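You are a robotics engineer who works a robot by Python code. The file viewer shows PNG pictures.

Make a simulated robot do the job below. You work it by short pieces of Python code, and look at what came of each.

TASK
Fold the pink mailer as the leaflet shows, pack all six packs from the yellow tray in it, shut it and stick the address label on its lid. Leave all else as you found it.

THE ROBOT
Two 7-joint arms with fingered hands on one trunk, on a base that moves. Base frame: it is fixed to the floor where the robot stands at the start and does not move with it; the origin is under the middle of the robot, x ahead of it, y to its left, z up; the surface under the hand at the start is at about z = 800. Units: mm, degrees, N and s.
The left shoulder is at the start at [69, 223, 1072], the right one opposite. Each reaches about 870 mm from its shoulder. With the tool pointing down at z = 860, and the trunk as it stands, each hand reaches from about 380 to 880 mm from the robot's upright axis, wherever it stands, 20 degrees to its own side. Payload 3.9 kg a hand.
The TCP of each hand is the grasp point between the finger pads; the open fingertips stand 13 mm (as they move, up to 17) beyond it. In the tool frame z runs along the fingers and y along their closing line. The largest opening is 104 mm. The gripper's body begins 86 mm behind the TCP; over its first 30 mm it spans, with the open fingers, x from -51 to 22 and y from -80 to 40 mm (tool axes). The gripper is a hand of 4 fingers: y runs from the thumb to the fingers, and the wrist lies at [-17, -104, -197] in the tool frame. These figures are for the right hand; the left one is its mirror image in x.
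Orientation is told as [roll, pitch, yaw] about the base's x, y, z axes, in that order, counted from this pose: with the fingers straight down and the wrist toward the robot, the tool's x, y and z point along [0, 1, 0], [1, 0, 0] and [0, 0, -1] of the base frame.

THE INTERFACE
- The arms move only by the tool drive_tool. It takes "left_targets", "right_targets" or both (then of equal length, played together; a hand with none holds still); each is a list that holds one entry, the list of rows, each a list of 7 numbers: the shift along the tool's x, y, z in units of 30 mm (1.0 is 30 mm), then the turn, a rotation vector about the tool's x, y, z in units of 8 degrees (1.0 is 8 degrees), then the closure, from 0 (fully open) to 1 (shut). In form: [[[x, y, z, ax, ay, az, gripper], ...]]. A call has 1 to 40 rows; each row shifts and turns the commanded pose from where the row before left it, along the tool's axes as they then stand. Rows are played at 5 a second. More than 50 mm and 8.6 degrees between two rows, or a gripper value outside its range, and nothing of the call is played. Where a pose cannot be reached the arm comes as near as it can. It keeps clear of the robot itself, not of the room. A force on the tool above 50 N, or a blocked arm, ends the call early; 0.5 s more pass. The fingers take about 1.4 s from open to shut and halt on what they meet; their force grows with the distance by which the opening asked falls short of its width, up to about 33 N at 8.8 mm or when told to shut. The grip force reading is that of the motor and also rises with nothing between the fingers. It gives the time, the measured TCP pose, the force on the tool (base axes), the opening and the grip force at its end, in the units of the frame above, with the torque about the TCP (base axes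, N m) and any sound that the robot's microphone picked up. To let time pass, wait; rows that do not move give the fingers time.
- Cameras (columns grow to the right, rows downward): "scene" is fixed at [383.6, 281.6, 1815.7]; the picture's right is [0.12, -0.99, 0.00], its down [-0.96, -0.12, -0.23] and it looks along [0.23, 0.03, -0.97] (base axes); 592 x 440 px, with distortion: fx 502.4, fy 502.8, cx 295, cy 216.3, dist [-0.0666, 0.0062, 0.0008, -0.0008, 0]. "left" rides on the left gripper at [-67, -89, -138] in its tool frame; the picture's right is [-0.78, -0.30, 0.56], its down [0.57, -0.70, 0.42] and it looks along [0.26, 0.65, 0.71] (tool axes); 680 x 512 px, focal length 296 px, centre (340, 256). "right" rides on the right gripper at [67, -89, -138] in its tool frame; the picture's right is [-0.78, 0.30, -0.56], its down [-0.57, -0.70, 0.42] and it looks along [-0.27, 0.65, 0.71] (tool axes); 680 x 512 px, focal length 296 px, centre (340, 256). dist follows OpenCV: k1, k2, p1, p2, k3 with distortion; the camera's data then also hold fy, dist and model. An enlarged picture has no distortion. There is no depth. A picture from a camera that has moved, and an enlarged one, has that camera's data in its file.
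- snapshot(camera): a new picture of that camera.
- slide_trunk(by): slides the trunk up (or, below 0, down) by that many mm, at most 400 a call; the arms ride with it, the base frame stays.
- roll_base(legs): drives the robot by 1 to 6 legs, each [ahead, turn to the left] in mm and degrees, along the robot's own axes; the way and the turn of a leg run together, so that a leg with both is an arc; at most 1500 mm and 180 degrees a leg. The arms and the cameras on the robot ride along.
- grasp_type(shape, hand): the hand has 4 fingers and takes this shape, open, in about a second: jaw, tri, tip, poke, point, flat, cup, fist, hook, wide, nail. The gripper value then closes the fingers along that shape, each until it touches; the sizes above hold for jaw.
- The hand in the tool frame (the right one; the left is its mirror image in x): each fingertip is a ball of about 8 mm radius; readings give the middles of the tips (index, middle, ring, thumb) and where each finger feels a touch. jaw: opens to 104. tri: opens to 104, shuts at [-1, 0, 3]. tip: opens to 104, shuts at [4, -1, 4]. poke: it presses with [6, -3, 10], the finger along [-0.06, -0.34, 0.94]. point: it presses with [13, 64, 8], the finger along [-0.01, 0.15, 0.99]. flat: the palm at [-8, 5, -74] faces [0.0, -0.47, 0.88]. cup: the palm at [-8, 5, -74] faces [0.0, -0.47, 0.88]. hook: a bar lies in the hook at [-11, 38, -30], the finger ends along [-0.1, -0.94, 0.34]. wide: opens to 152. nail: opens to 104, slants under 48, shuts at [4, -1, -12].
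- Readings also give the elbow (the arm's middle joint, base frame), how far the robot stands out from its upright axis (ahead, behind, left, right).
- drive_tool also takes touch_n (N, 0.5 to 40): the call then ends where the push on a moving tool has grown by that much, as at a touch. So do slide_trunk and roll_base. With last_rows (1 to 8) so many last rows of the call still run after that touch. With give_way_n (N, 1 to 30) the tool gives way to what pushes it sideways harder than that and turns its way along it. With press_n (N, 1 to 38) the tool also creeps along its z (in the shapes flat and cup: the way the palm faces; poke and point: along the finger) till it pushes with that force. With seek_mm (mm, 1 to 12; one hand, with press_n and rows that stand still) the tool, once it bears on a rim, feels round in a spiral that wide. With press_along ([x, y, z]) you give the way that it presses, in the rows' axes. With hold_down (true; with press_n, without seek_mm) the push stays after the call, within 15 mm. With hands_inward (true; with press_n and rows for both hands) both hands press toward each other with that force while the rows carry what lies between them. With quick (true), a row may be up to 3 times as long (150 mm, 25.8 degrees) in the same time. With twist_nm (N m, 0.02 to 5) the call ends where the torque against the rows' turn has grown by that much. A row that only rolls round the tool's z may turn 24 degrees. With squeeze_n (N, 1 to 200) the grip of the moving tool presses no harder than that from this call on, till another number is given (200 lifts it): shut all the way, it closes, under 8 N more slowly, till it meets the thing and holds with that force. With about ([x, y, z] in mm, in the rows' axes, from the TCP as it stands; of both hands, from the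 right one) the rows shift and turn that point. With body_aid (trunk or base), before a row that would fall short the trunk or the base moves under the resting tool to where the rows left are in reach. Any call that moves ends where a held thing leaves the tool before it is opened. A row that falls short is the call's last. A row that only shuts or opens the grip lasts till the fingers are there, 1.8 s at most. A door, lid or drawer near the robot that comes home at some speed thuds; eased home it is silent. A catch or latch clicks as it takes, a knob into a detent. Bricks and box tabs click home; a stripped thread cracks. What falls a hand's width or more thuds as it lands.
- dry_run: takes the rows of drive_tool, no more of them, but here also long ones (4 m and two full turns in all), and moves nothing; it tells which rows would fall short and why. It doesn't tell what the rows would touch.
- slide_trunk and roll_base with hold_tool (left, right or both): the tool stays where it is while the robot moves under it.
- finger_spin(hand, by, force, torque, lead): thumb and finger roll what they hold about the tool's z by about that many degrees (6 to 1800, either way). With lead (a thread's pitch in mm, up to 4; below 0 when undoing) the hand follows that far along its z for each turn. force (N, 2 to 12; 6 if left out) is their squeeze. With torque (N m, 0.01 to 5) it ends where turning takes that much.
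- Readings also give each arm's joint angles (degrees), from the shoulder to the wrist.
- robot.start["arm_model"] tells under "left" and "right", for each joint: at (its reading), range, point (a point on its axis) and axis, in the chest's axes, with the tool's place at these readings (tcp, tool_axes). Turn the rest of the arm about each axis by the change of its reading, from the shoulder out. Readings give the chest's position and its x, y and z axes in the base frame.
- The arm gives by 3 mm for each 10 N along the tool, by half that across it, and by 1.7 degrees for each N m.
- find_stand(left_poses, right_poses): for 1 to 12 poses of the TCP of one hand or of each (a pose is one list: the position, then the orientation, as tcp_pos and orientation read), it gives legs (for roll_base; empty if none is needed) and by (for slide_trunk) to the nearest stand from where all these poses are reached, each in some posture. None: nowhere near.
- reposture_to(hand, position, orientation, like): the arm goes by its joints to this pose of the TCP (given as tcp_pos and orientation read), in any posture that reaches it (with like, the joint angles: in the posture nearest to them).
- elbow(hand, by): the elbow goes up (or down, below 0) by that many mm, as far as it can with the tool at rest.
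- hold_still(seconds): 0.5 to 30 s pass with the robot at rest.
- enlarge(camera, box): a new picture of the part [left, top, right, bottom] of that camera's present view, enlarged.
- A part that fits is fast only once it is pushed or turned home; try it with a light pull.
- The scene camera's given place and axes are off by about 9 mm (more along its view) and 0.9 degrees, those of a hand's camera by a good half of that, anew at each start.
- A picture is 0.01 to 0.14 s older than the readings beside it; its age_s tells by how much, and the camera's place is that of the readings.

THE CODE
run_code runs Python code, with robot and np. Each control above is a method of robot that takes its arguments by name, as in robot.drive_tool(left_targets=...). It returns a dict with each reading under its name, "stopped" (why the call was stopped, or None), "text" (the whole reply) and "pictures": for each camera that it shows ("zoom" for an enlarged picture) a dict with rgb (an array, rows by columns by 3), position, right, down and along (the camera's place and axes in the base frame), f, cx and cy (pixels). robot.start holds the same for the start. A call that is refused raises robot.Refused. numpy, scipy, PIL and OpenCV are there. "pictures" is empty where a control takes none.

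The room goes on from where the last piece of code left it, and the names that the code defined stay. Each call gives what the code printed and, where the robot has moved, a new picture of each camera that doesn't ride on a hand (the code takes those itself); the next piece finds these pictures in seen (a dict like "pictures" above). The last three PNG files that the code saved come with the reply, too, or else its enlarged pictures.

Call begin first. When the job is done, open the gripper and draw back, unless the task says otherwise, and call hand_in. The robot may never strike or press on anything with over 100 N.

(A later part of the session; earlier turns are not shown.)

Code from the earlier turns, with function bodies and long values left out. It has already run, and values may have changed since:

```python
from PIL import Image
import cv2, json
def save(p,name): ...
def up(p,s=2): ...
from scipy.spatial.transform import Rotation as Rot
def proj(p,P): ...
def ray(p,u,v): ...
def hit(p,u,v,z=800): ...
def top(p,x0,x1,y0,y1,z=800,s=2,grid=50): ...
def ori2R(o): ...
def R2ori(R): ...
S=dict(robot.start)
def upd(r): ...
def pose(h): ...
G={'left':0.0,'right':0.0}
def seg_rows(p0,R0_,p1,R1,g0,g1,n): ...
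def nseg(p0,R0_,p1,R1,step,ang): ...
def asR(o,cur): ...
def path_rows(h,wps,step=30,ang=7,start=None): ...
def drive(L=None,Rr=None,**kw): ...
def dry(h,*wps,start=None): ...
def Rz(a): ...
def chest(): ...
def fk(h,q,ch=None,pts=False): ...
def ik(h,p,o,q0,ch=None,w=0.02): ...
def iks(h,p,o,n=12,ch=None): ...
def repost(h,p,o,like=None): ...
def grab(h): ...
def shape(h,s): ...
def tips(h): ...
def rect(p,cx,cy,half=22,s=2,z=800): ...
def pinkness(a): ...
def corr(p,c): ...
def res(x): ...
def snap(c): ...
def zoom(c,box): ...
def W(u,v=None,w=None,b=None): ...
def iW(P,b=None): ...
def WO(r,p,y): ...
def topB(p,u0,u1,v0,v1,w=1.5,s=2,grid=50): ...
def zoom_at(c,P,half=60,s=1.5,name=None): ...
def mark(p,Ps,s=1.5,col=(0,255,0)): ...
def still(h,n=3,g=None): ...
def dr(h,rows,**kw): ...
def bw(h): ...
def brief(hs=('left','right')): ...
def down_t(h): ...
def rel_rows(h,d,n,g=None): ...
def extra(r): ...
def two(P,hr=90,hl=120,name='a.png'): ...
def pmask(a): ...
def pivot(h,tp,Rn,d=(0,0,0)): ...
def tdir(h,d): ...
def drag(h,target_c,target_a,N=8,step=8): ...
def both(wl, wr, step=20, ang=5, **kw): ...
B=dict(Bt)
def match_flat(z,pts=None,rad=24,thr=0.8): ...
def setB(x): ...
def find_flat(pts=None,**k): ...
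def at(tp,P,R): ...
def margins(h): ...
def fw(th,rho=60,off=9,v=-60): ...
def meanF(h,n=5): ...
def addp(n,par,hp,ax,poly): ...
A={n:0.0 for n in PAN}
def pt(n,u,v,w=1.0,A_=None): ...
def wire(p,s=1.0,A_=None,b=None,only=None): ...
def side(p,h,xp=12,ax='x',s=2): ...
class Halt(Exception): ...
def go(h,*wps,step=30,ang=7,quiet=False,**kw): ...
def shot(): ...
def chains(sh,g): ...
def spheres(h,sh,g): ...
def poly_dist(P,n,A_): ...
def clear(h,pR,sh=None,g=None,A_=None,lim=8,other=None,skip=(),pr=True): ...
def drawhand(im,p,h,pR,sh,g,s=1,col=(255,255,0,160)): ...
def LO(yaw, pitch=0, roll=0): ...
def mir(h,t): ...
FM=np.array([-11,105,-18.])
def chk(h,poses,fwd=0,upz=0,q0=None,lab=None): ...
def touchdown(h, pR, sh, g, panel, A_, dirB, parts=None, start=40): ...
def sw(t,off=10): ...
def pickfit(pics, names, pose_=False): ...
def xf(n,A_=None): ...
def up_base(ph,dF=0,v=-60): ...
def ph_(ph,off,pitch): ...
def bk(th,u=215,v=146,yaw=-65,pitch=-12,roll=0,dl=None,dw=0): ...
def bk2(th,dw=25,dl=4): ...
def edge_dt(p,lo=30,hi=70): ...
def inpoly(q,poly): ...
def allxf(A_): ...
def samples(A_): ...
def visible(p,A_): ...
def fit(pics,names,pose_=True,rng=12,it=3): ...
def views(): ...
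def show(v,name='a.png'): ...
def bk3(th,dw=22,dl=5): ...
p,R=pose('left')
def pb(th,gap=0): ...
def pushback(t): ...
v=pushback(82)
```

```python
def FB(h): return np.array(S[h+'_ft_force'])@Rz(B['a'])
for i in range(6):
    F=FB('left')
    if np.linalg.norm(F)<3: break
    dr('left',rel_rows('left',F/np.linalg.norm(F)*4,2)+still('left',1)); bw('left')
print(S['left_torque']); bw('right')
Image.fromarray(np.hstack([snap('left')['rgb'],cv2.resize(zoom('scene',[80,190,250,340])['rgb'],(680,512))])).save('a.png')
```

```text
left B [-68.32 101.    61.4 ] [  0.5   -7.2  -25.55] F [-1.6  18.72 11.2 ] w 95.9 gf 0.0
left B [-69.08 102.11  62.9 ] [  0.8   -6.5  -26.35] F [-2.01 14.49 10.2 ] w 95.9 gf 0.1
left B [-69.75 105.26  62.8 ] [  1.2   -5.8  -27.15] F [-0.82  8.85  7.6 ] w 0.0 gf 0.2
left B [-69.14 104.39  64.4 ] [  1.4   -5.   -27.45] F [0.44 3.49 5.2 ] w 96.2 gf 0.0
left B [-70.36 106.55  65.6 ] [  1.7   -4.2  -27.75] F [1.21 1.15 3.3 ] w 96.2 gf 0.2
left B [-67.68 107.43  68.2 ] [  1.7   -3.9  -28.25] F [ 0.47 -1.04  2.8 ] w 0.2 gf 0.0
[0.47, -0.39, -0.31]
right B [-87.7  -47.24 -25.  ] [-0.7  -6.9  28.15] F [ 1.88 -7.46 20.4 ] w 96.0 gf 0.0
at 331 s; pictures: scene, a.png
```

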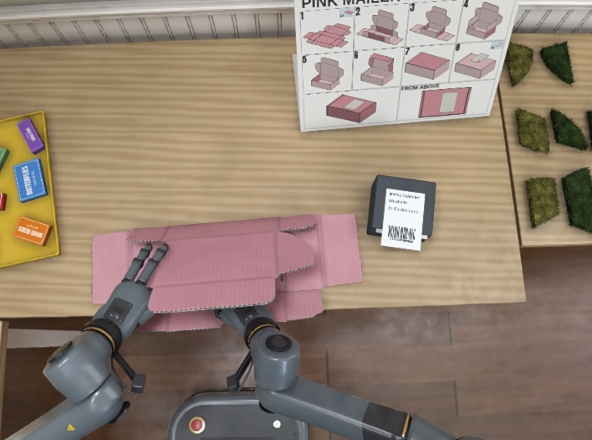

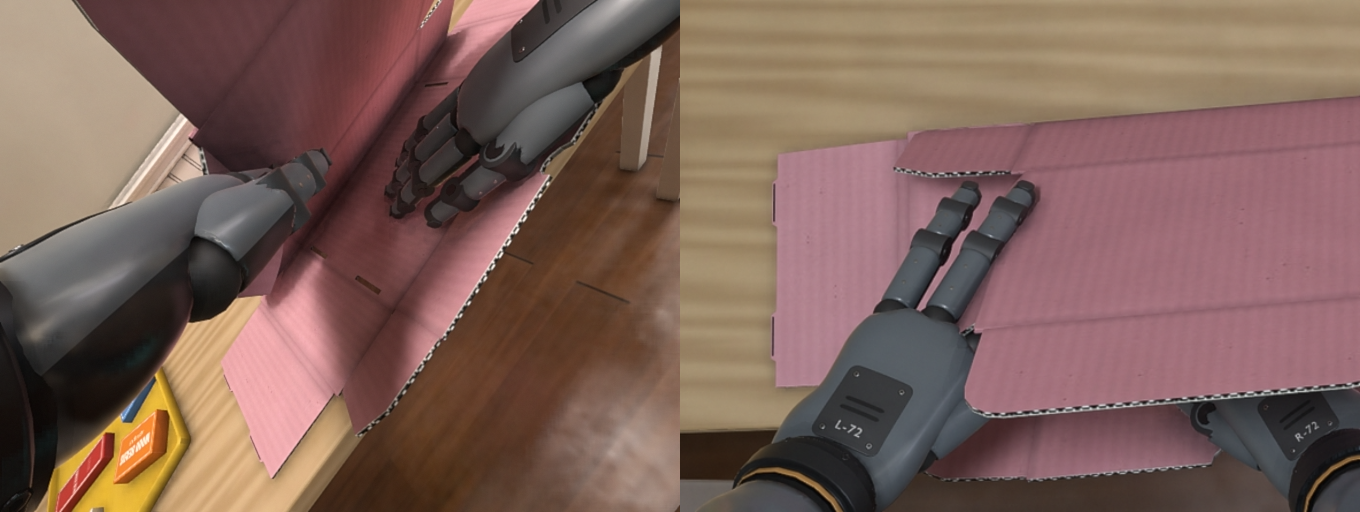

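```python
for i in range(9):
    p,R=pose('left'); d=-(Rz(-B['a'])@R@np.array([0,0.88,0.47])); F=FB('left'); Fp=F-d*(F@d)
    if np.linalg.norm(F)>12: break
    dr('left',rel_rows('left',d*9+Fp*0.5,2)); bw('left')
Image.fromarray(np.hstack([snap('left')['rgb'],cv2.resize(zoom('scene',[60,150,290,350])['rgb'],(680,512))])).save('a.png')
```

```text
left B [-74.95 112.61  70.9 ] [  1.9   -2.7  -27.65] F [ 4.59 -1.43 -1.3 ] w 96.1 gf 0.0
left B [-82.16 116.84  72.8 ] [  2.1   -1.8  -27.35] F [ 7.95 -2.87 -4.5 ] w 96.1 gf 0.1
left B [-87.94 120.11  75.8 ] [  2.5   -0.9  -27.05] F [10.85 -5.74 -6.9 ] w 96.1 gf 0.2
at 334 s; pictures: scene, a.png
```

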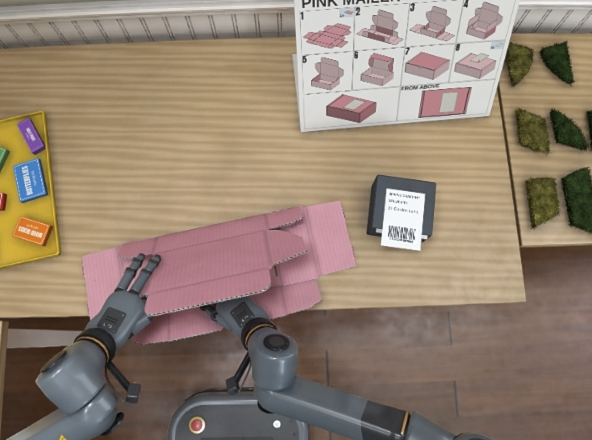

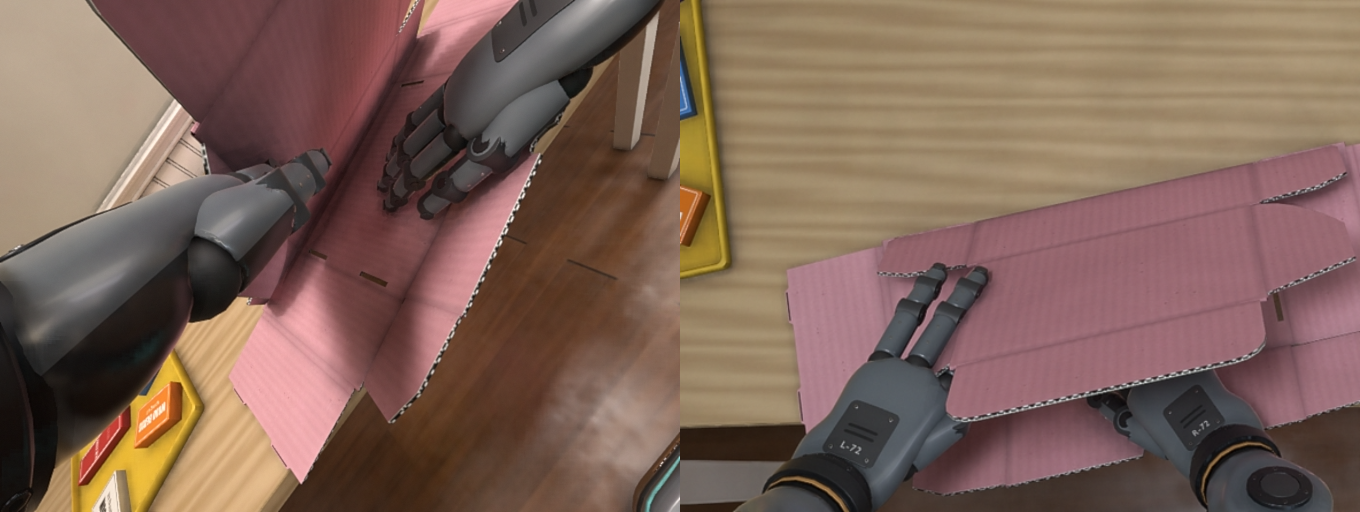

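```python
for i in range(4):
    F=FB('left')
    if np.linalg.norm(F)<3: break
    dr('left',rel_rows('left',F/np.linalg.norm(F)*4,2)+still('left',1)); bw('left')
print(S['left_torque'],S['left_fingertips'],S.get('left_touch'))
z1=zoom('scene',[110,240,190,310]); z2=zoom('right',[330,0,560,170]); z3=zoom('left',[150,80,380,300])
Image.fromarray(np.hstack([cv2.resize(z1['rgb'],(680,512)),z2['rgb'],z3['rgb']])).save('a.png')
```

```text
left B [-86.62 121.74  76.3 ] [  2.6   -1.5  -27.25] F [ 5.17 -1.57 -2.9 ] w 0.0 gf 0.0
left B [-84.07 120.4   76.6 ] [  2.5   -2.5  -26.85] F [-0.15  0.65  1.3 ] w 96.1 gf 0.0
[1.21, 0.17, 0.51] [[-16.1, 94.1, -23.2], [10.3, 104.8, -18.8], [39.4, 96.0, -24.3], [-41.2, 55.8, -46.9]] [[-4.3, 33.9, -81.5], [8.6, 80.9, -39.2], None, None]
at 336 s; pictures: scene
```

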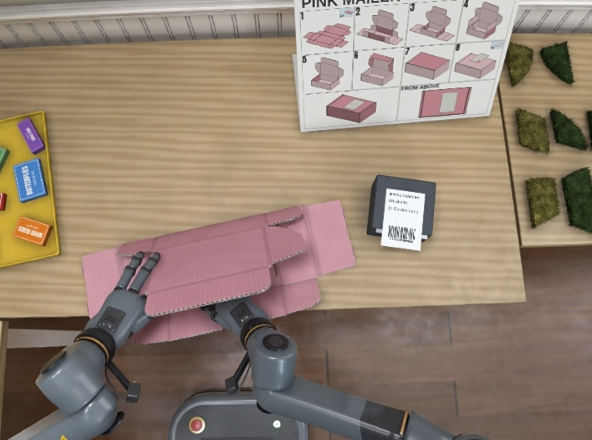

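View /workdir/runs/start0/a.png

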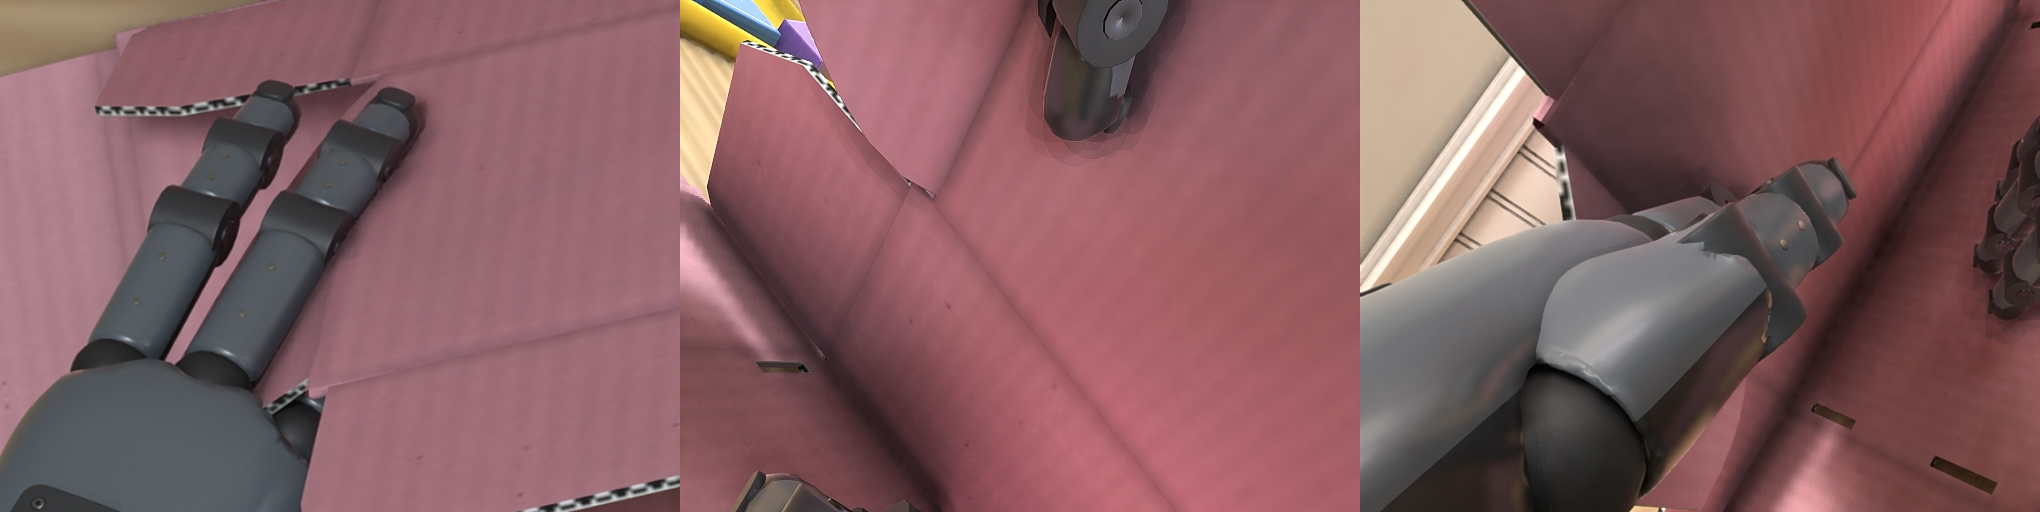

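```python
def yield_step(h,tp,pull=np.zeros(3),kf=0.6,kt=6.0):
    p,R=pose(h); c=R@np.asarray(tp,float); F=np.array(S[h+'_ft_force']); T=np.array(S[h+'_torque'])-np.cross(c,F)/1000
    rv=T*kt; n=np.linalg.norm(rv); rv=rv*min(1,6/max(n,1e-6)); d=F*kf; d=d*min(1,4/max(np.linalg.norm(d),1e-6))+pull
    R1=Rot.from_rotvec(np.radians(rv)).as_matrix()@R; p1=p+c+d-R1@np.asarray(tp,float)
    dr(h,seg_rows(p,R,p1,R1,G[h],G[h],2)+still(h,1)); 
    p,R=pose(h); F=np.array(S[h+'_ft_force']); T=np.array(S[h+'_torque'])-np.cross(R@np.asarray(tp,float),F)/1000
    print(iW(p).round(),R2ori(Rz(-B['a'])@R).round(),'F',F,'T',T); return F,T
for i in range(10):
    F,T=yield_step('left',[0,62,-52])
    if np.linalg.norm(T)<0.15 and np.linalg.norm(F)<2.5: break
Image.fromarray(np.hstack([snap('left')['rgb'],cv2.resize(zoom('scene',[60,170,260,350])['rgb'],(680,512))])).save('b.png')
```

```text
[-85. 122.  79.] [  6.  -0. -27.] F [ 2.6  1.3 -2.2] T [ 0.37  0.04 -0.47]
[-81. 127.  80.] [  8.  -0. -29.] F [ 1.  -0.3  1.6] T [ 0.4  -0.07 -0.22]
[-80. 130.  80.] [ 11.  -0. -31.] F [0.  1.2 1.7] T [ 0.2  -0.13 -0.36]
[-76. 133.  81.] [ 12.  -0. -33.] F [ 0.8 -3.3  1.8] T [ 0.21 -0.05 -0.14]
[-75. 134.  83.] [ 13.  -0. -33.] F [ 1.   1.8 -1.1] T [ 0.21 -0.04 -0.18]
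[-72. 137.  81.] [ 15.   0. -34.] F [0.7 1.5 0.1] T [ 0.2  0.  -0.1]
[-71. 138.  83.] [ 16.   0. -35.] F [ 0.3 -1.2  0.8] T [ 0.01  0.04 -0.06]
at 344 s; pictures: scene, b.png
```

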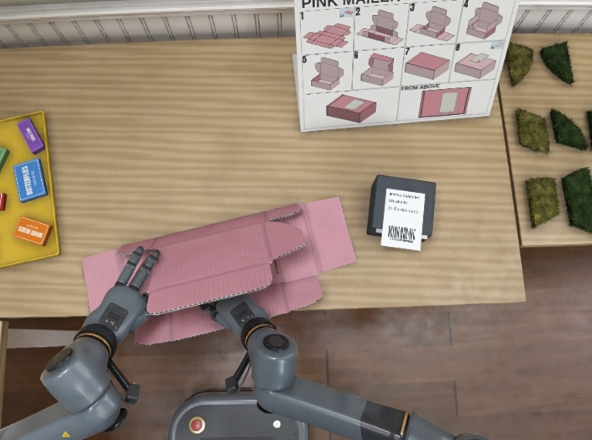

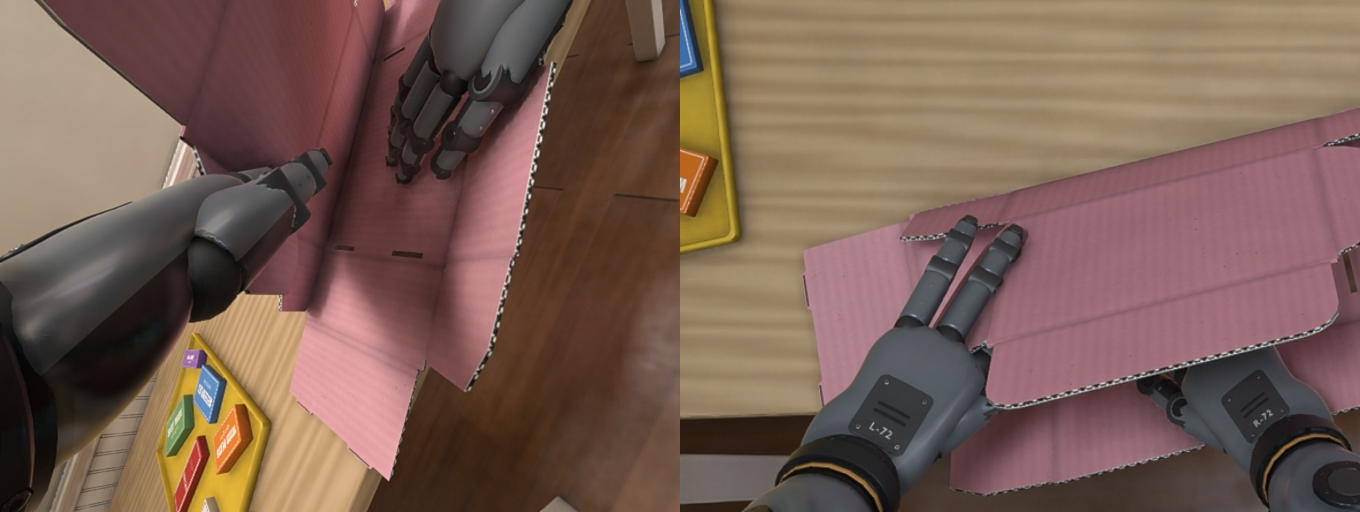

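```python
p,R=pose('left'); ax=R@np.array([0,0.88,0.47]); R1=Rot.from_rotvec(ax*np.radians(12)).as_matrix()@R
go('left',pivot('left',[0,62,-52],R1),ang=3); print(S['left_torque'])
for i in range(12):
    R=pose('left')[1]
    F,T=yield_step('left',[0,70+i*2,-48],pull=-(R@np.array([0,0.88,0.47]))*8,kf=0.4,kt=5)
    if np.linalg.norm(F)>7: break
Image.fromarray(np.hstack([snap('left')['rgb'],cv2.resize(zoom('scene',[60,170,260,350])['rgb'],(680,512))])).save('a.png')
```

```text
left B [-62.5 149.2  88.9] [ 25.7    2.3  -39.85] F [0.28 1.58 0.  ] w 0.0 gf 0.0
[-0.08, -0.06, 0.07]
[-70. 155.  92.] [ 26.   2. -40.] F [ 0.1 -0.6  0.6] T [0.03 0.05 0.05]
[-76. 157.  96.] [ 26.   2. -40.] F [-0.3  0.3 -0.8] T [ 0.03 -0.07  0.09]
[-81. 159.  98.] [ 26.   2. -40.] F [-0.4 -0.1  0.2] T [-0.01 -0.    0.03]
[-88. 163. 103.] [ 26.   2. -39.] F [0.2 0.6 0.6] T [0.04 0.03 0.  ]
[-95. 165. 106.] [ 26.   2. -40.] F [-0.1 -1.   0.6] T [-0.02  0.02  0.09]
[-102.  170.  111.] [ 26.   2. -39.] F [-0.2 -0.1  0.6] T [0.01 0.04 0.04]
[-110.  170.  115.] [ 26.   2. -39.] F [ 0.2 -0.1  0.1] T [0.   0.02 0.01]
[-115.  173.  118.] [ 26.   2. -39.] F [-0.4  0.  -0.1] T [ 0.01 -0.02  0.08]
[-122.  176.  122.] [ 26.   2. -38.] F [ 0.4 -0.9  0.3] T [-0.06 -0.03  0.06]
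  > left hand out of reach, approached as far as the arm can: row 1 (row 1: the arm would meet the robot's body; short by 3.0 mm and 0.0 degrees)
[-123.  176.  122.] [ 26.   2. -38.] F [ 0.  -0.4 -0.3] T [-0.04 -0.01  0.05]
  > left hand out of reach, approached as far as the arm can: row 1 (row 1: the arm would meet the robot's body; short by 4.0 mm and 0.0 degrees)
[-123.  176.  122.] [ 26.   2. -38.] F [0.1 0.4 0.4] T [-0.01  0.02 -0.01]
  > left hand out of reach, approached as far as the arm can: row 1 (row 1: the arm would meet the robot's body; short by 4.0 mm and 0.0 degrees)
[-122.  176.  122.] [ 26.   2. -38.] F [-0.2 -0.6  0.9] T [0.01 0.06 0.12]
at 358 s; pictures: scene, a.png
```

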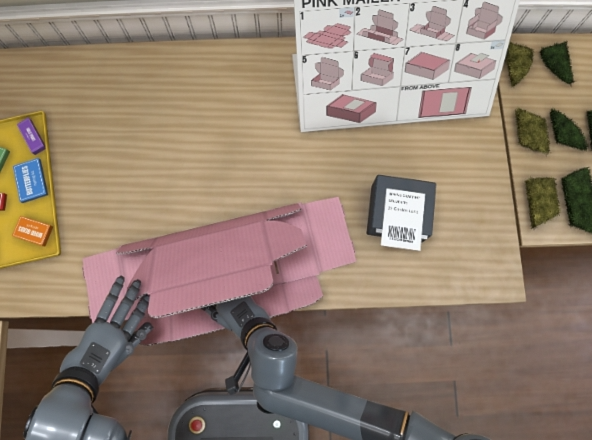

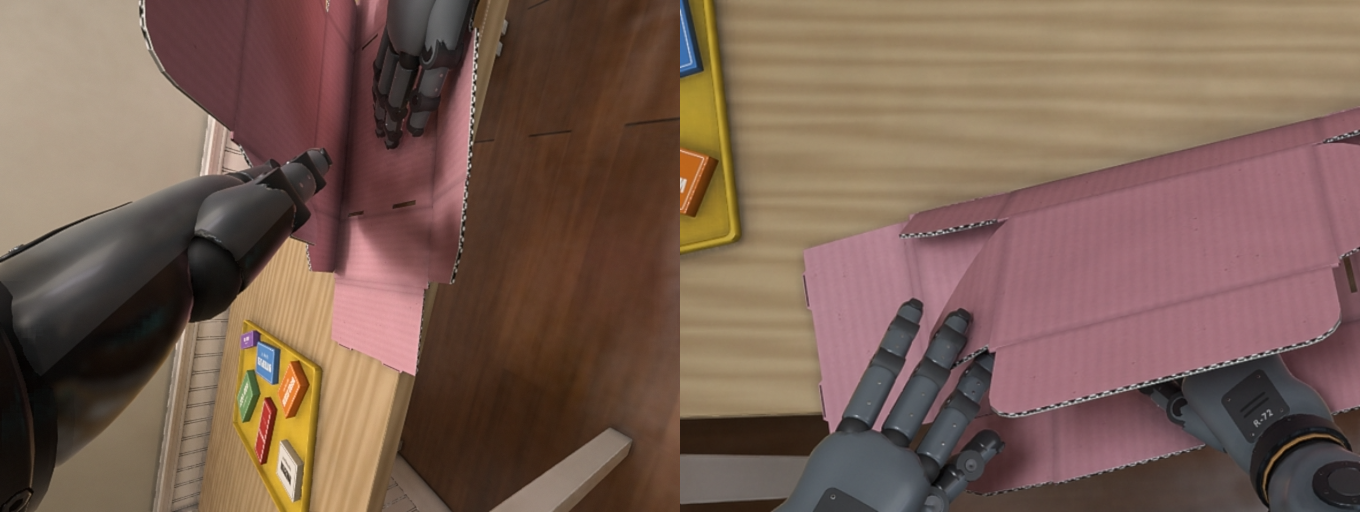

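```python
d=Rz(22)@np.array([-0.3,0.75,0.55]); 
for i in range(7):
    F,T=yield_step('left',[0,95,-25],pull=d*10,kf=0.3,kt=4)
    if np.linalg.norm(F)>6: break
margins('left')
Image.fromarray(np.hstack([snap('left')['rgb'],cv2.resize(zoom('scene',[30,150,290,350])['rgb'],(680,512))])).save('b.png')
```

```text
> left hand out of reach, approached as far as the arm can: row 1 (row 1: the arm would meet the robot's body; short by 5.0 mm and 0.0 degrees)
[-123.  176.  122.] [ 26.   2. -38.] F [-0.3  0.1  0. ] T [-0.02 -0.03  0.06]
  > left hand out of reach, approached as far as the arm can: row 1 (row 1: the arm would meet the robot's body; short by 5.0 mm and 0.0 degrees)
[-123.  176.  122.] [ 26.   2. -38.] F [0.4 0.  0.3] T [-0.03 -0.   -0.03]
  > left hand out of reach, approached as far as the arm can: row 1 (row 1: the arm would meet the robot's body; short by 5.0 mm and 0.0 degrees)
[-123.  176.  122.] [ 26.   2. -38.] F [-0.2 -0.3  0. ] T [-0.01 -0.01  0.02]
  > left hand out of reach, approached as far as the arm can: row 1 (row 1: the arm would meet the robot's body; short by 5.0 mm and 0.0 degrees)
[-123.  176.  122.] [ 26.   2. -38.] F [-0.6  0.8 -0.3] T [ 0.   -0.05  0.01]
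  > left hand out of reach, approached as far as the arm can: row 1 (row 1: the arm would meet the robot's body; short by 5.0 mm and 0.0 degrees)
[-123.  176.  122.] [ 26.   2. -38.] F [0.9 0.3 0.3] T [ 0.05 -0.02 -0.06]
  > left hand out of reach, approached as far as the arm can: row 1 (row 1: the arm would meet the robot's body; short by 5.0 mm and 0.0 degrees)
[-123.  176.  122.] [ 26.   2. -38.] F [-0.3  0.8 -0.1] T [ 0.03 -0.03 -0.  ]
  > left hand out of reach, approached as far as the arm can: row 1 (row 1: the arm would meet the robot's body; short by 5.0 mm and 0.0 degrees)
[-123.  176.  122.] [ 26.   2. -38.] F [-0.3  0.2  0.6] T [0.   0.07 0.05]
left [-13.2   4.4 -35.6 144.  -23.  -92.1 -19.8] margin 0.0
at 363 s; pictures: scene, b.png
```

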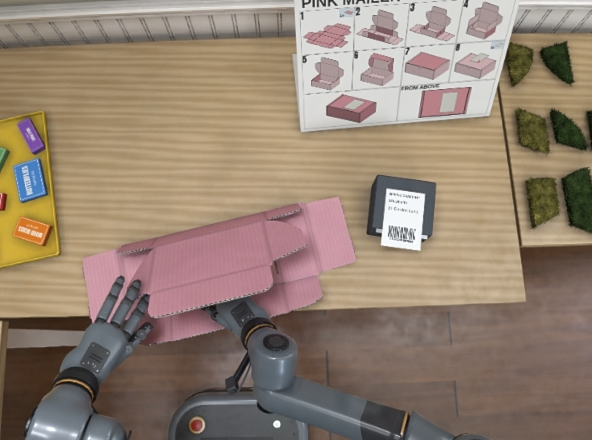

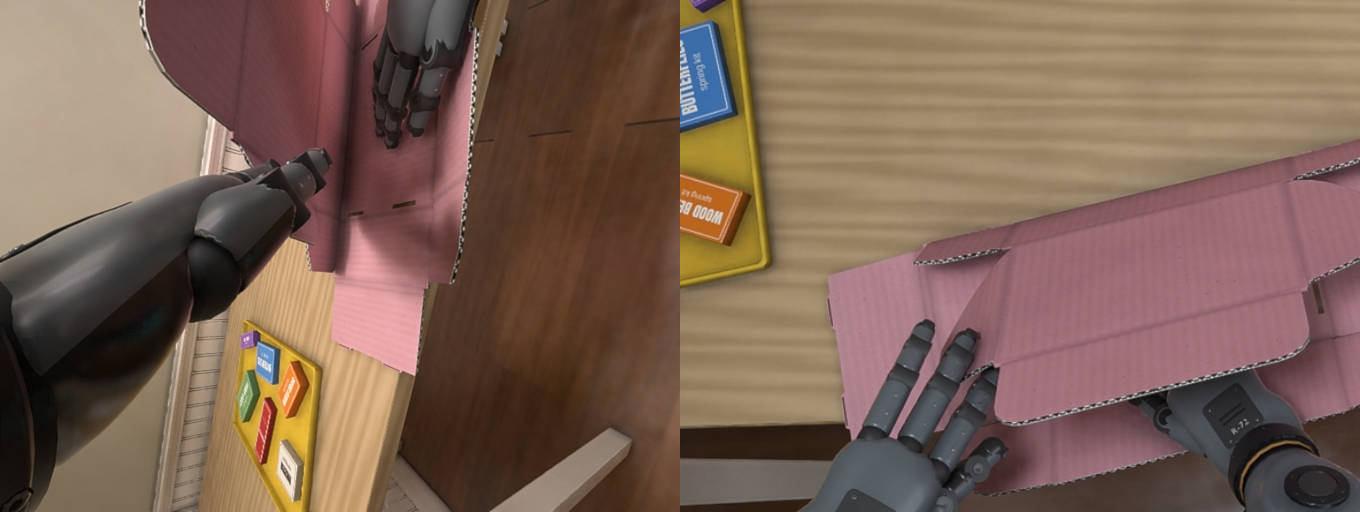

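```python
r=upd(robot.roll_base(legs=[[-70,0]],hold_tool='both')); extra(r); print(r['stopped'],S['robot x, y, heading']); brief(); margins('left')
d=Rz(22)@np.array([-0.45,0.7,0.55])
for i in range(7):
    F,T=yield_step('left',[0,95,-25],pull=d*10,kf=0.3,kt=4)
    if np.linalg.norm(F)>6: break
margins('left')
Image.fromarray(np.hstack([snap('left')['rgb'],cv2.resize(zoom('scene',[30,150,290,350])['rgb'],(680,512))])).save('a.png')
```

```text
None [-126.8, 380.3, 7.5]
left B [-122.79  176.71  122.4 ] [ 26.     2.3  -38.35] F [ 0.49 -0.12 -0.6 ] w 0.0 gf 0.0
right B [-90.99 -40.46 -23.7 ] [-0.9  -6.6  30.55] F [-1.48  1.08 19.2 ] w 96.0 gf 0.0
left [ -0.8   1.2 -26.5 132.7 -16.3 -92.4 -21.3] margin 11.300000000000011
[-126.  183.  126.] [ 26.   2. -38.] F [-0.1  0.3  0. ] T [-0.02  0.02  0.03]
[-132.  190.  131.] [ 25.   2. -38.] F [ 0.1  0.6 -1.3] T [-0.08 -0.13 -0.01]
[-137.  195.  136.] [ 26.   2. -38.] F [ 0.5  0.8 -0.5] T [-0.01 -0.06 -0.06]
[-142.  202.  141.] [ 26.   1. -39.] F [ 0.5 -0.2  0. ] T [-0.04 -0.   -0.02]
[-149.  208.  146.] [ 26.   1. -39.] F [0.  0.5 0.4] T [ 0.    0.05 -0.05]
[-154.  214.  153.] [ 26.   1. -39.] F [ 0.1 -0.6  0.5] T [-0.01  0.03  0.01]
[-158.  221.  157.] [ 25.   1. -39.] F [ 0.  -0.2  0.4] T [0.06 0.05 0.04]
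left [ -5.7  -8.5 -21.8 143.8 -19.4 -98.2 -36. ] margin 0.19999999999998863
at 374 s; pictures: scene, a.png
```

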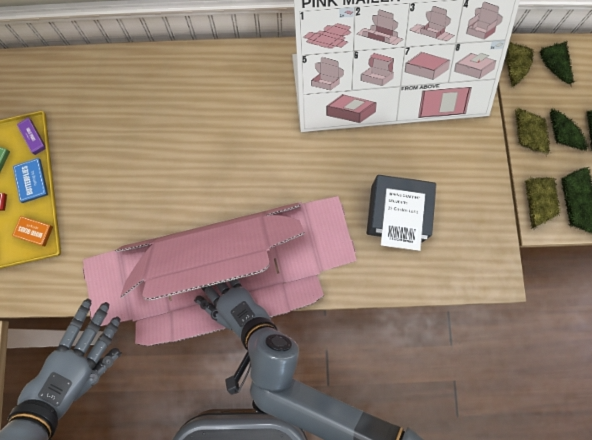

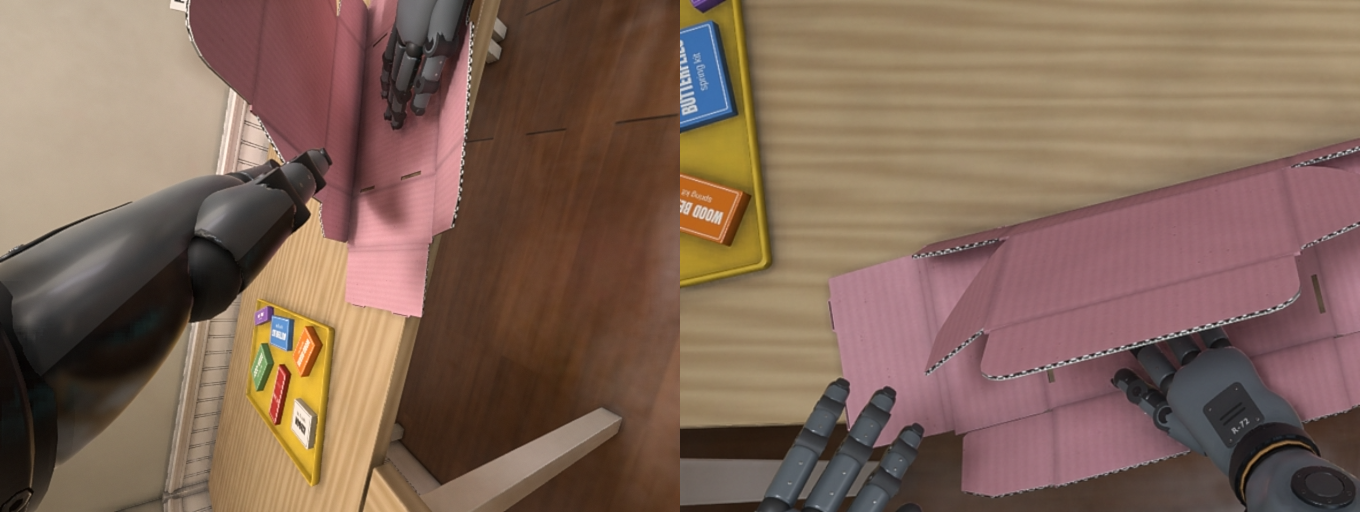

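```python
def pathcheck(h,wps,lim=4,ok=(),A_=None,start=None):
    p,R=start or pose(h); g=G[h]; worst={}
    for w in wps:
        p1=p if w[0] is None else np.asarray(w[0],float); R1=asR(w[1] if len(w)>1 else None,R); g1=w[2] if len(w)>2 and w[2] is not None else g
        n=nseg(p,R,p1,R1,8,3); rv=Rot.from_matrix(R.T@R1).as_rotvec()
        for t in np.arange(1,n+1)/n:
            o=clear(h,(p+(p1-p)*t,R@Rot.from_rotvec(rv*t).as_matrix()),None,g+(g1-g)*t,A_,lim=lim,other=True,pr=False)
            for k,d in o.items():
                if k[1] not in ok: worst[k]=min(worst.get(k,1e9),d)
        p,R,g=p1,R1,g1
    return worst
def mv(h,*wps,lim=4,ok=(),guard=None,**kw):
    w=pathcheck(h,wps,lim,ok)
    if w: print('PATH',h,{k:round(v) for k,v in w.items()}); raise Halt('path')
    if guard: return push(h,*wps,guard=guard,**kw)
    return go(h,*wps,**kw)
def push(h,*wps,guard=9,step=10,**kw):
    r=go(h,*wps,touch_n=guard,step=step,**kw)
    if r['stopped']: raise Halt('guard')
    return r
def elb(h,by):
    r=upd(robot.elbow(hand=h,by=by)); extra(r); margins(h); print(S[h+'_elbow'])
p,R=pose('left'); go('left',(p+Rz(8)@[15,50,10],R))
elb('left',200)
go('left',(W(-90,330,170),LO(-45,-10))); margins('left')
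B={'c':np.array([475.,455.]),'a':24.0}; A.update(K=116,lid=0,tuck=0,wL=35)
v=views(); fit(v,[],rng=8); fit(v,['K','lid','tuck','wL','F']); show(v)
```

```text
> left hand out of reach, approached as far as the arm can: row 1 (row 1: the arm would meet the robot's body; short by 26.0 mm and 0.0 degrees)
left B [-157.63  220.75  157.4 ] [ 25.4    1.3  -38.55] F [-0.53 -0.08  0.5 ] w 0.0 gf 0.0
Traceback (most recent call last):
  File "code64", line 24, in <module>
    p,R=pose('left'); go('left',(p+Rz(8)@[15,50,10],R))
                      ~~^^^^^^^^^^^^^^^^^^^^^^^^^^^^^^^
  File "code36", line 9, in go
    if (r['stopped'] and not ('touch_n' in kw and 'as much as was asked' in r['stopped'])) or 'out of reach' in r['text']: raise Halt(r['stopped'] or 'reach')
                                                                                                                           ^^^^^^^^^^^^^^^^^^^^^^^^^^^^^^^^^^^
Halt: reach
at 375 s; pictures: scene
```

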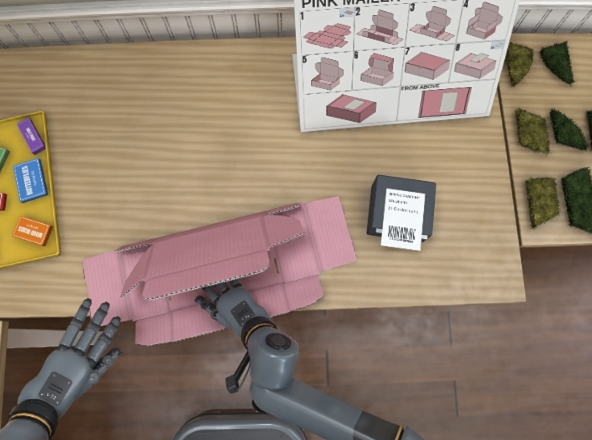

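```python
elb('left',250)
B={'c':np.array([475.,455.]),'a':24.0}; A.update(K=116,lid=0,tuck=0,wL=35)
v=views(); fit(v,[],rng=8); fit(v,['K','lid','tuck','wL','F']); show(v); bw('left')
dry('left',(W(-40,340,170),LO(-55,-10)))
```

```text
> left hand out of reach, approached as far as the arm can: row 1
left [ -5.7  -8.5 -21.9 143.8 -19.3 -98.2 -36. ] margin 0.19999999999998863
[-77.8, 559.2, 895.1]
{} [494.9 442.3] 20.87 med px 1.00
{'K': 104.8, 'lid': -0.4, 'tuck': 1.8, 'wL': 54.1, 'F': 33.2} [495.3 442.3] 20.89 med px 0.72
left B [-135.77  257.68  157.4 ] [ 25.4    1.3  -45.69] F [ 0.52 -0.31  0.4 ] w 0.0 gf 0.0
left 4 rows: left hand would fall short: row 1, 2, 3, 4 (row 1: the arm would meet the robot's body; short by 32.0 mm and 7.0 degrees; another posture of the arm reaches the last pose; with body_aid the robot looks for a place from which the rows are in reach)
left fingertips at the last pose, as now bent (base frame): [[400.0, 681.0, 1010.0], [426.0, 698.0, 1008.0], [434.0, 726.0, 1010.0], [352.0, 685.0, 1026.0]]
at 376 s; pictures: scene, a.png
```

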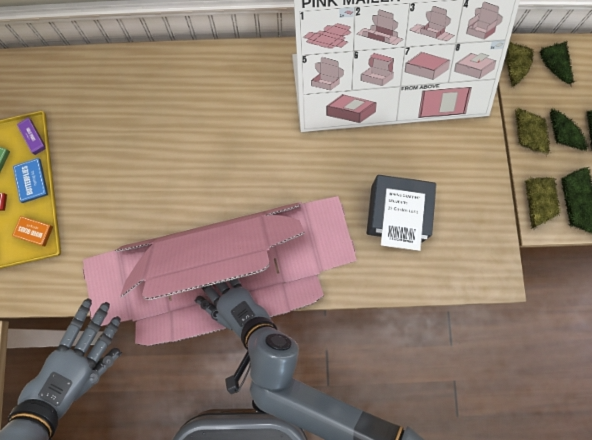

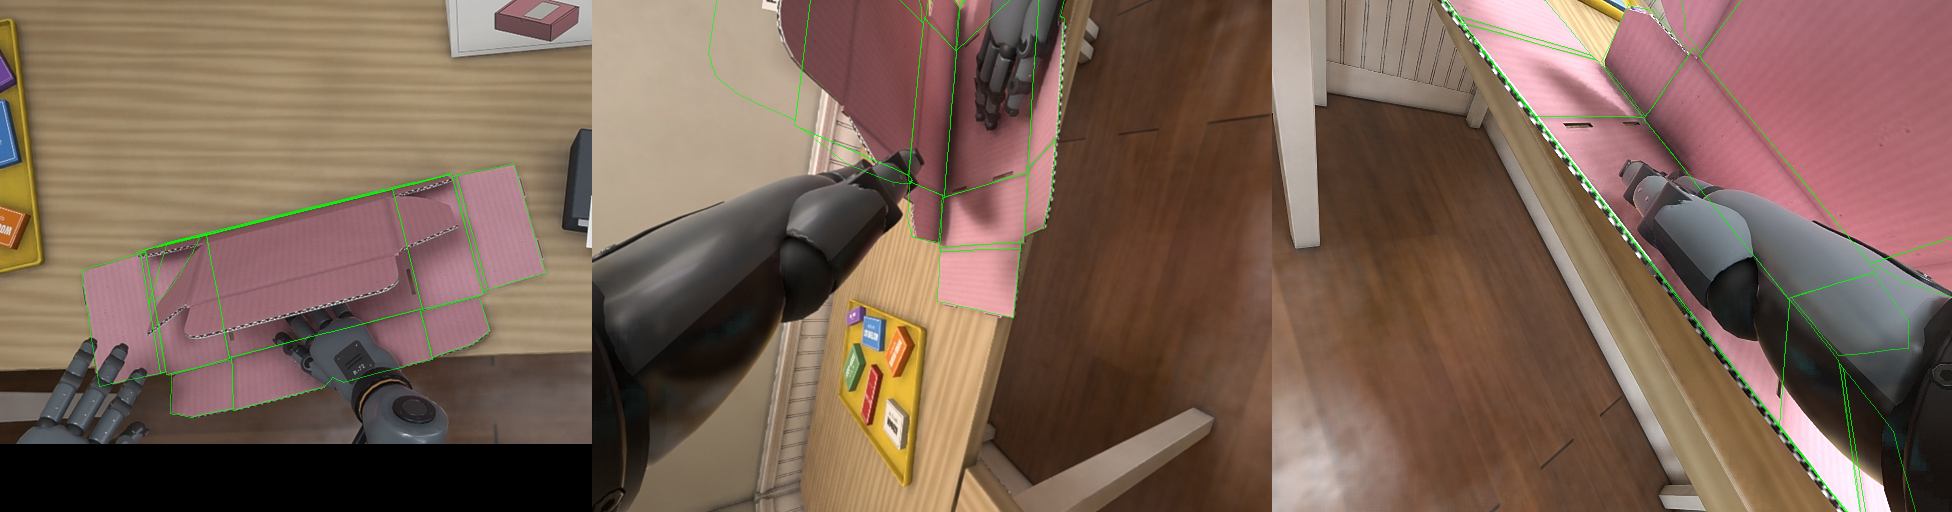

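```python
A.update(K=119,lid=2,tuck=0,wL=45); fit(v,['K','lid','tuck','wL'],pose_=False,rng=6)
p,R=pose('left')
def dq(h,*w):
    rows=path_rows(h,w,20,5); r=robot.dry_run(**{h+'_targets':[[[float(x) for x in q] for q in rows]]}); return r['text'].split('\n')[0][:150]
for nm,w in [('fwd',(p+[25,0,0],R)),('down',(p+[0,0,-25],R)),('right',(p+[0,-25,0],R)),('unroll',(p,Rot.from_euler('x',-20,degrees=True).as_matrix()@R)),('yaw-',(p,Rz(-15)@R)),('pitch+',(p,Rot.from_euler('y',12,degrees=True).as_matrix()@R))]: print(nm,dq('left',w))
tp=(W(-120,340,200),LO(-55,0)); q1,e=ik('left',*tp,[20,60,-30,120,60,-60,0]); print(q1,e)
q0=np.array(S['left_joint angles'])
for t in np.linspace(0,1,7):
    p_,R_=fk('left',q0+(q1-q0)*t); print(iW(p_).round(),end=''); clear('left',(p_,R_),lim=50,other=True)
```

```text
{'K': 109.5, 'lid': 17.2, 'tuck': -0.7, 'wL': 32.2} [495.3 442.3] 20.89 med px 0.60
fwd every row is in reach
down every row is in reach
right every row is in reach
unroll left hand would fall short: row 1, 2, 3, 4 (row 1: the arm would meet the robot's body; short by 1.0 mm and 5.0 degrees; another posture of the arm re
yaw- left hand would fall short: row 1, 2, 3 (row 1: the arm would meet the robot's body; short by 1.0 mm and 5.0 degrees; another posture of the arm reach
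pitch+ every row is in reach
[-22.95  81.24  26.04 139.91  90.01 -60.84  -2.23] 0.009693866106531735
[-136.  255.  159.]   middle2/wL:28 index2/wL:35 middle1/wL:49
[-117.  287.  124.]   index2/wL:37 middle2/wL:38 middle1/wL:48 index1/wL:49
[-106.  323.  106.]   clear
[-101.  353.  109.]   clear
[-101.  370.  130.]   clear
[-106.  366.  163.]   clear
[-120.  340.  200.]   clear
at 376 s; pictures: scene
```

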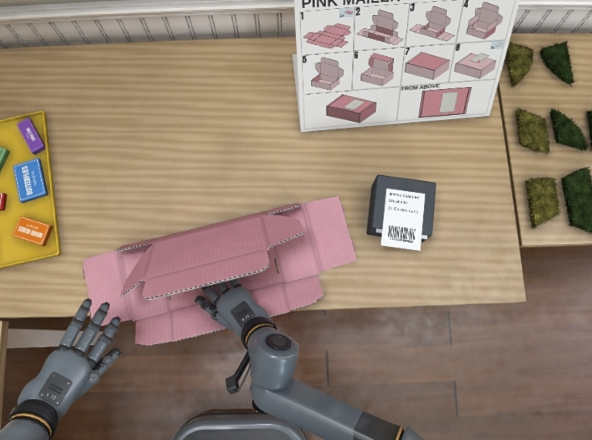

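```python
def jpath(h,tp,like,n=9,lim=30):
    q1,e=ik(h,*tp,like); q0=np.array(S[h+'_joint angles']); print(q1.round(),round(e,1)); zmin=1e9
    for t in np.linspace(0,1,n):
        p_,R_=fk(h,q0+(q1-q0)*t); o=clear(h,(p_,R_),lim=lim,other=True,pr=False); zmin=min(zmin,p_[2])
        if o: print('  t',round(t,2),iW(p_).round(),{k:round(v) for k,v in list(sorted(o.items(),key=lambda x:x[1]))[:3]})
    print('  zmin',round(zmin)); return q1
tp=(W(-50,340,220),LO(-60,0)); q1=jpath('left',tp,[20,60,-30,120,60,-60,0])
repost('left',tp[0],tp[1],q1)
v=views(); fit(v,['K','lid','tuck','wL','F'],rng=4); show(v)
```

```text
[  4.  88.   4. 124. 100. -62. -12.] 0.0
  t 0.0 [-136.  255.  159.] {('middle2', 'wL'): 28}
  t 0.12 [-112.  249.  137.] {('middle2', 'wL'): -1, ('index2', 'wL'): 17, ('middle1', 'wL'): 20}
  t 0.25 [-95. 252. 117.] {('middle2', 'wL'): -8, ('middle1', 'wL'): 2, ('index2', 'wL'): 19}
  t 0.38 [-82. 264. 103.] {('middle2', 'wL'): 0, ('middle1', 'wL'): 11, ('index2', 'wL'): 22}
  t 0.5 [-72. 283. 100.] {('middle2', 'wL'): 16, ('index2', 'wL'): 27, ('middle1', 'wL'): 28}
  zmin 900
left B [-49.88 340.28 220.1 ] [  0.2    0.   -60.29] F [ 0.12  0.6  -0.5 ] w 0.0 gf 0.0
[5.4, 86.7, 4.4, 124.2, 99.8, -63.4, -12.0] [-82.7, 900.9, 1165.6]
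{'K': 110.2, 'lid': 18.1, 'tuck': -4.6, 'wL': 33.4, 'F': 33.2} [495.6 441.9] 20.84 med px 0.55
at 379 s; pictures: scene, a.png
```

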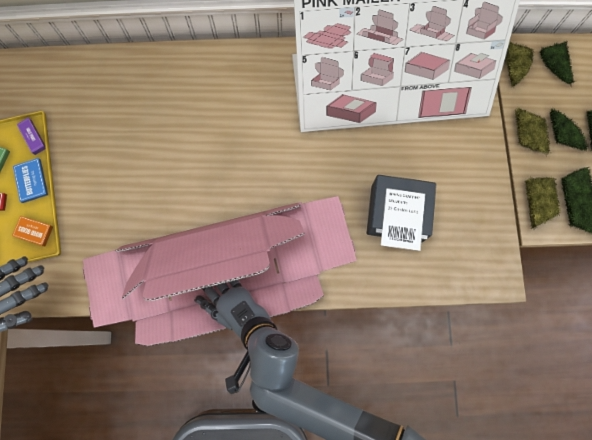

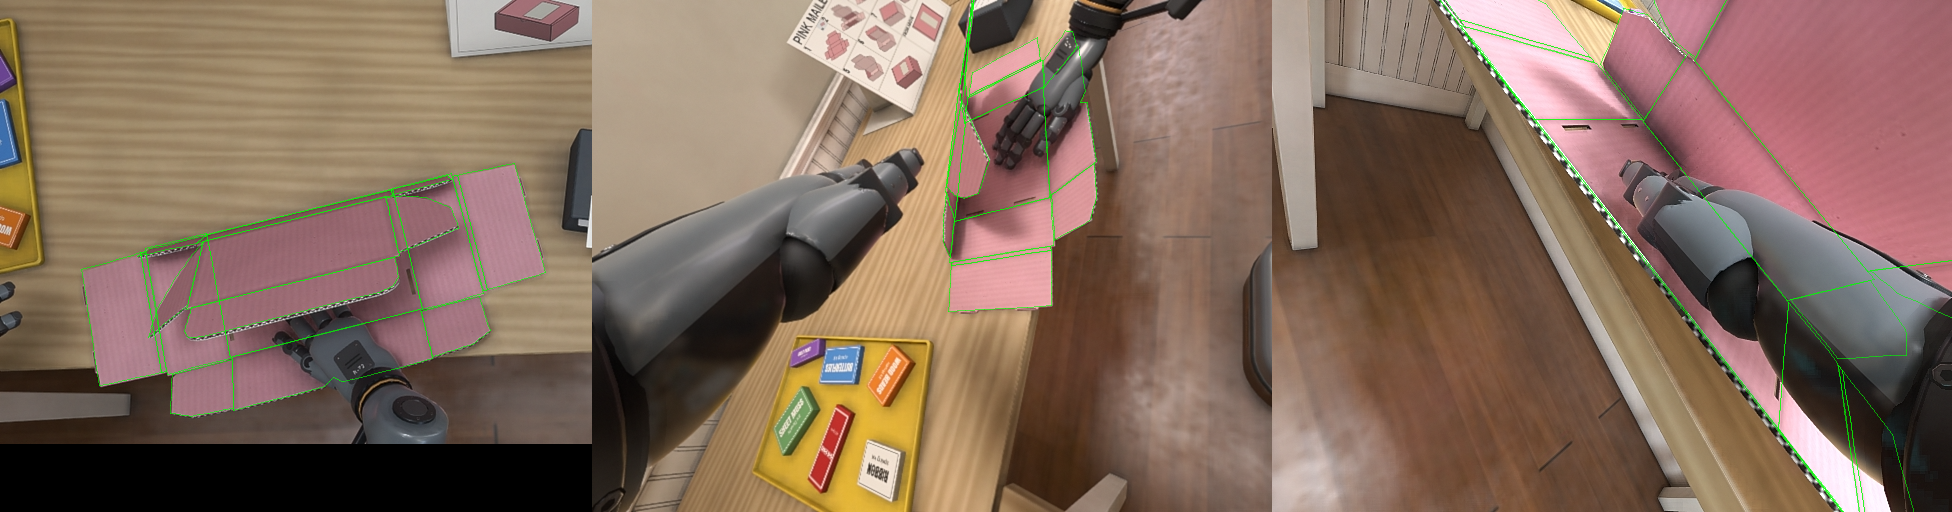

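```python
def pb(K,lid,gap=0,u=280):
    A_={**A,'K':K,'lid':lid}; pR=at(mir('left',FM),W(pt('lid',u,35,10,A_)),LO(-38,-8+(128-K-lid)*0.12)); n=-xf('lid',A_)[0][:,2]
    p,R=touchdown('left',pR,'flat',0,'lid',A_,n,['2'],25); return p-Rz(B['a'])@n*gap,R
for K_,l_ in((110,18),(95,10),(75,0)): clear('left',pb(K_,l_),'flat',0,{'K':K_,'lid':l_},other=True,lim=20)
p,R=pb(110,18,15)
w0=[(W(-150,330,200),LO(-55,-8)),(p+Rz(B['a'])@[-75,110,0],R),(p+Rz(B['a'])@[-45,25,0],R),(p,R)]
print(pathcheck('left',w0,12)); print(dq('left',*w0)); chk('left',w0+[pb(75,0)])
```

```text
ring2/lid:-0 ring1/lid:3 ring1/tuck:4 ring2/tuck:8 middle2/lid:9 ring0/tuck:10 middle1/lid:12 middle1/tuck:12 middle2/tuck:12 ring0/lid:15 middle0/tuck:20
   ring2/lid:-0 ring1/lid:9 ring2/tuck:9 ring1/tuck:10 middle2/lid:10 middle2/tuck:18 middle1/lid:20
   ring2/lid:-0 middle2/lid:9 ring2/tuck:9 ring1/lid:15 ring1/tuck:16 middle2/tuck:19
{}
left hand would fall short: row 7, 8, 9, 10, 11, 12, 13, 14, 15, 20, 22, 23 (row 7: joint 4, 5 at its end (1 is at the shoulder); short by 19.0 mm and
   0 [-66  90  61 144 102 -37  -9] err 5.6 margin 0 elbow [-192  878 1234]
   1 [-36 147   4 144 -30 -26 152] err 21.6 margin 0 elbow [  12  795 1374]
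   2 [-66 147  45 142  12 -43 114] err 6.9 margin 0 elbow [  64  809 1309]
   3 [-66 147  47 135  16 -34 111] err 26.5 margin 0 elbow [  64  808 1310]
   4 [-66 147  58 114  59 -23  70] err 51.4 margin 0 elbow [  65  805 1314]
at 379 s; pictures: scene
```

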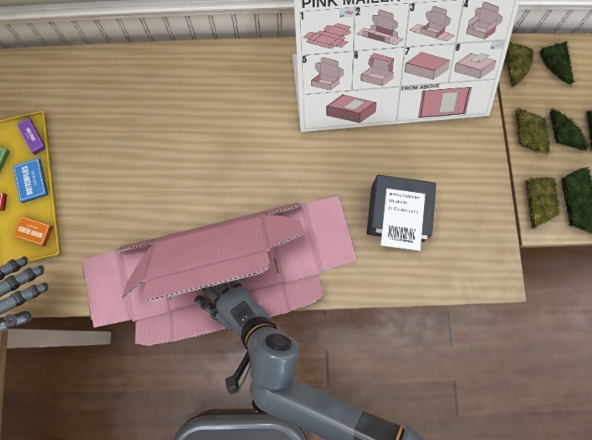

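```python
r=upd(robot.slide_trunk(by=150,hold_tool='both')); extra(r); print(r['stopped'],S['chest position']); brief(); margins('left'); margins('right')
r=dr('right',still('right',5),press_n=16,press_along=down_t('right'),hold_down=True); bw('right')
w0=[(W(-125,290,190),LO(-55,-8)),(p+Rz(B['a'])@[-55,90,0],R),(p+Rz(B['a'])@[-30,25,0],R),(p,R)]
print(pathcheck('left',w0,12)); print(dq('left',*w0)); chk('left',w0+[pb(75,0)])
```

```text
None [-125.2, 380.2, 1325.2]
left B [-50.02 340.08 219.9 ] [  0.     0.1  -59.74] F [0.89 0.94 0.  ] w 0.0 gf 0.1
right B [-99.23  -8.95 -24.9 ] [-0.9  -7.3  23.46] F [0.52 0.23 3.4 ] w 96.0 gf 0.1
left [  2.3  77.  -14.1 121.3  82.  -50.9 -15.7] margin 22.700000000000003
right [ 25.   35.8 -69.7  82.9   3.3 -24.2  48.4] margin 58.8
right B [-100.3    -9.51  -30.2 ] [-1.   -8.9  23.46] F [-2.79 -2.26 11.4 ] w 0.0 gf 0.0
{}
every row is in reach
   0 [ -5  91 -32 135  48 -21  21] err 0.0 margin 9 elbow [-111  899 1313]
   1 [ -1  59 -56 132  -9 -48  58] err 0.0 margin 12 elbow [-105  844 1154]
   2 [  6  43 -56 124  -6 -56  50] err 0.0 margin 20 elbow [ -67  791 1098]
   3 [  8  35 -53 118  -2 -57  44] err 0.0 margin 26 elbow [ -46  761 1080]
   4 [ 38  39 -51  98  33 -59  35] err 0.0 margin 46 elbow [  92  775 1158]
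at 383 s; pictures: scene
```

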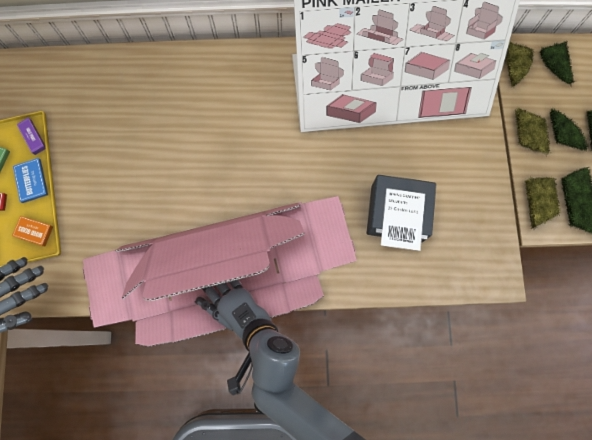

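```python
print(S['right_fingertips'],iW(tips('right')))
mv('left',*w0,lim=8,step=20)
push('left',pb(110,18),pb(100,12),pb(88,6),pb(76,0),guard=6)
A.update(K=76,lid=0); v=views(); fit(v,['K','lid','tuck','wL'],rng=10); show(v)
go('left',pb(90,8),pb(105,15,15),step=15)
A.update(K=92,lid=8); v=views(); fit(v,['K','lid','tuck','wL'],rng=10); show(v,'b.png')
```

```text
[[16.9, 96.6, -24.9], [-10.5, 107.5, -22.5], [-39.0, 98.0, -24.5], [41.1, 56.3, -47.4]] [[-23.14  42.87   9.05]
 [ -2.06  22.1    8.84]
 [  0.3   -7.9    9.84]
 [-72.58  48.22  24.62]]
left B [-138.59   89.18  118.6 ] [ -0.1   -8.1  -38.44] F [-0.39 -1.03 -0.9 ] w 0.0 gf 0.0
left B [ 18.59  90.   183.1 ] [ -0.    -2.   -37.84] F [-0.04  0.44  0.1 ] w 0.0 gf 0.0
{'K': 71.9, 'lid': 7.0, 'tuck': 1.0, 'wL': 36.7} [495.2 440.3] 20.98 med px 0.80
left B [-124.72   91.04  136.5 ] [ -0.1   -6.8  -37.78] F [ 1.02  0.14 -0.6 ] w 0.0 gf 0.1
{'K': 90.0, 'lid': 8.0, 'tuck': 3.3, 'wL': 34.8} [494.8 440.9] 20.95 med px 0.70
at 399 s; pictures: scene, a.png, b.png
```

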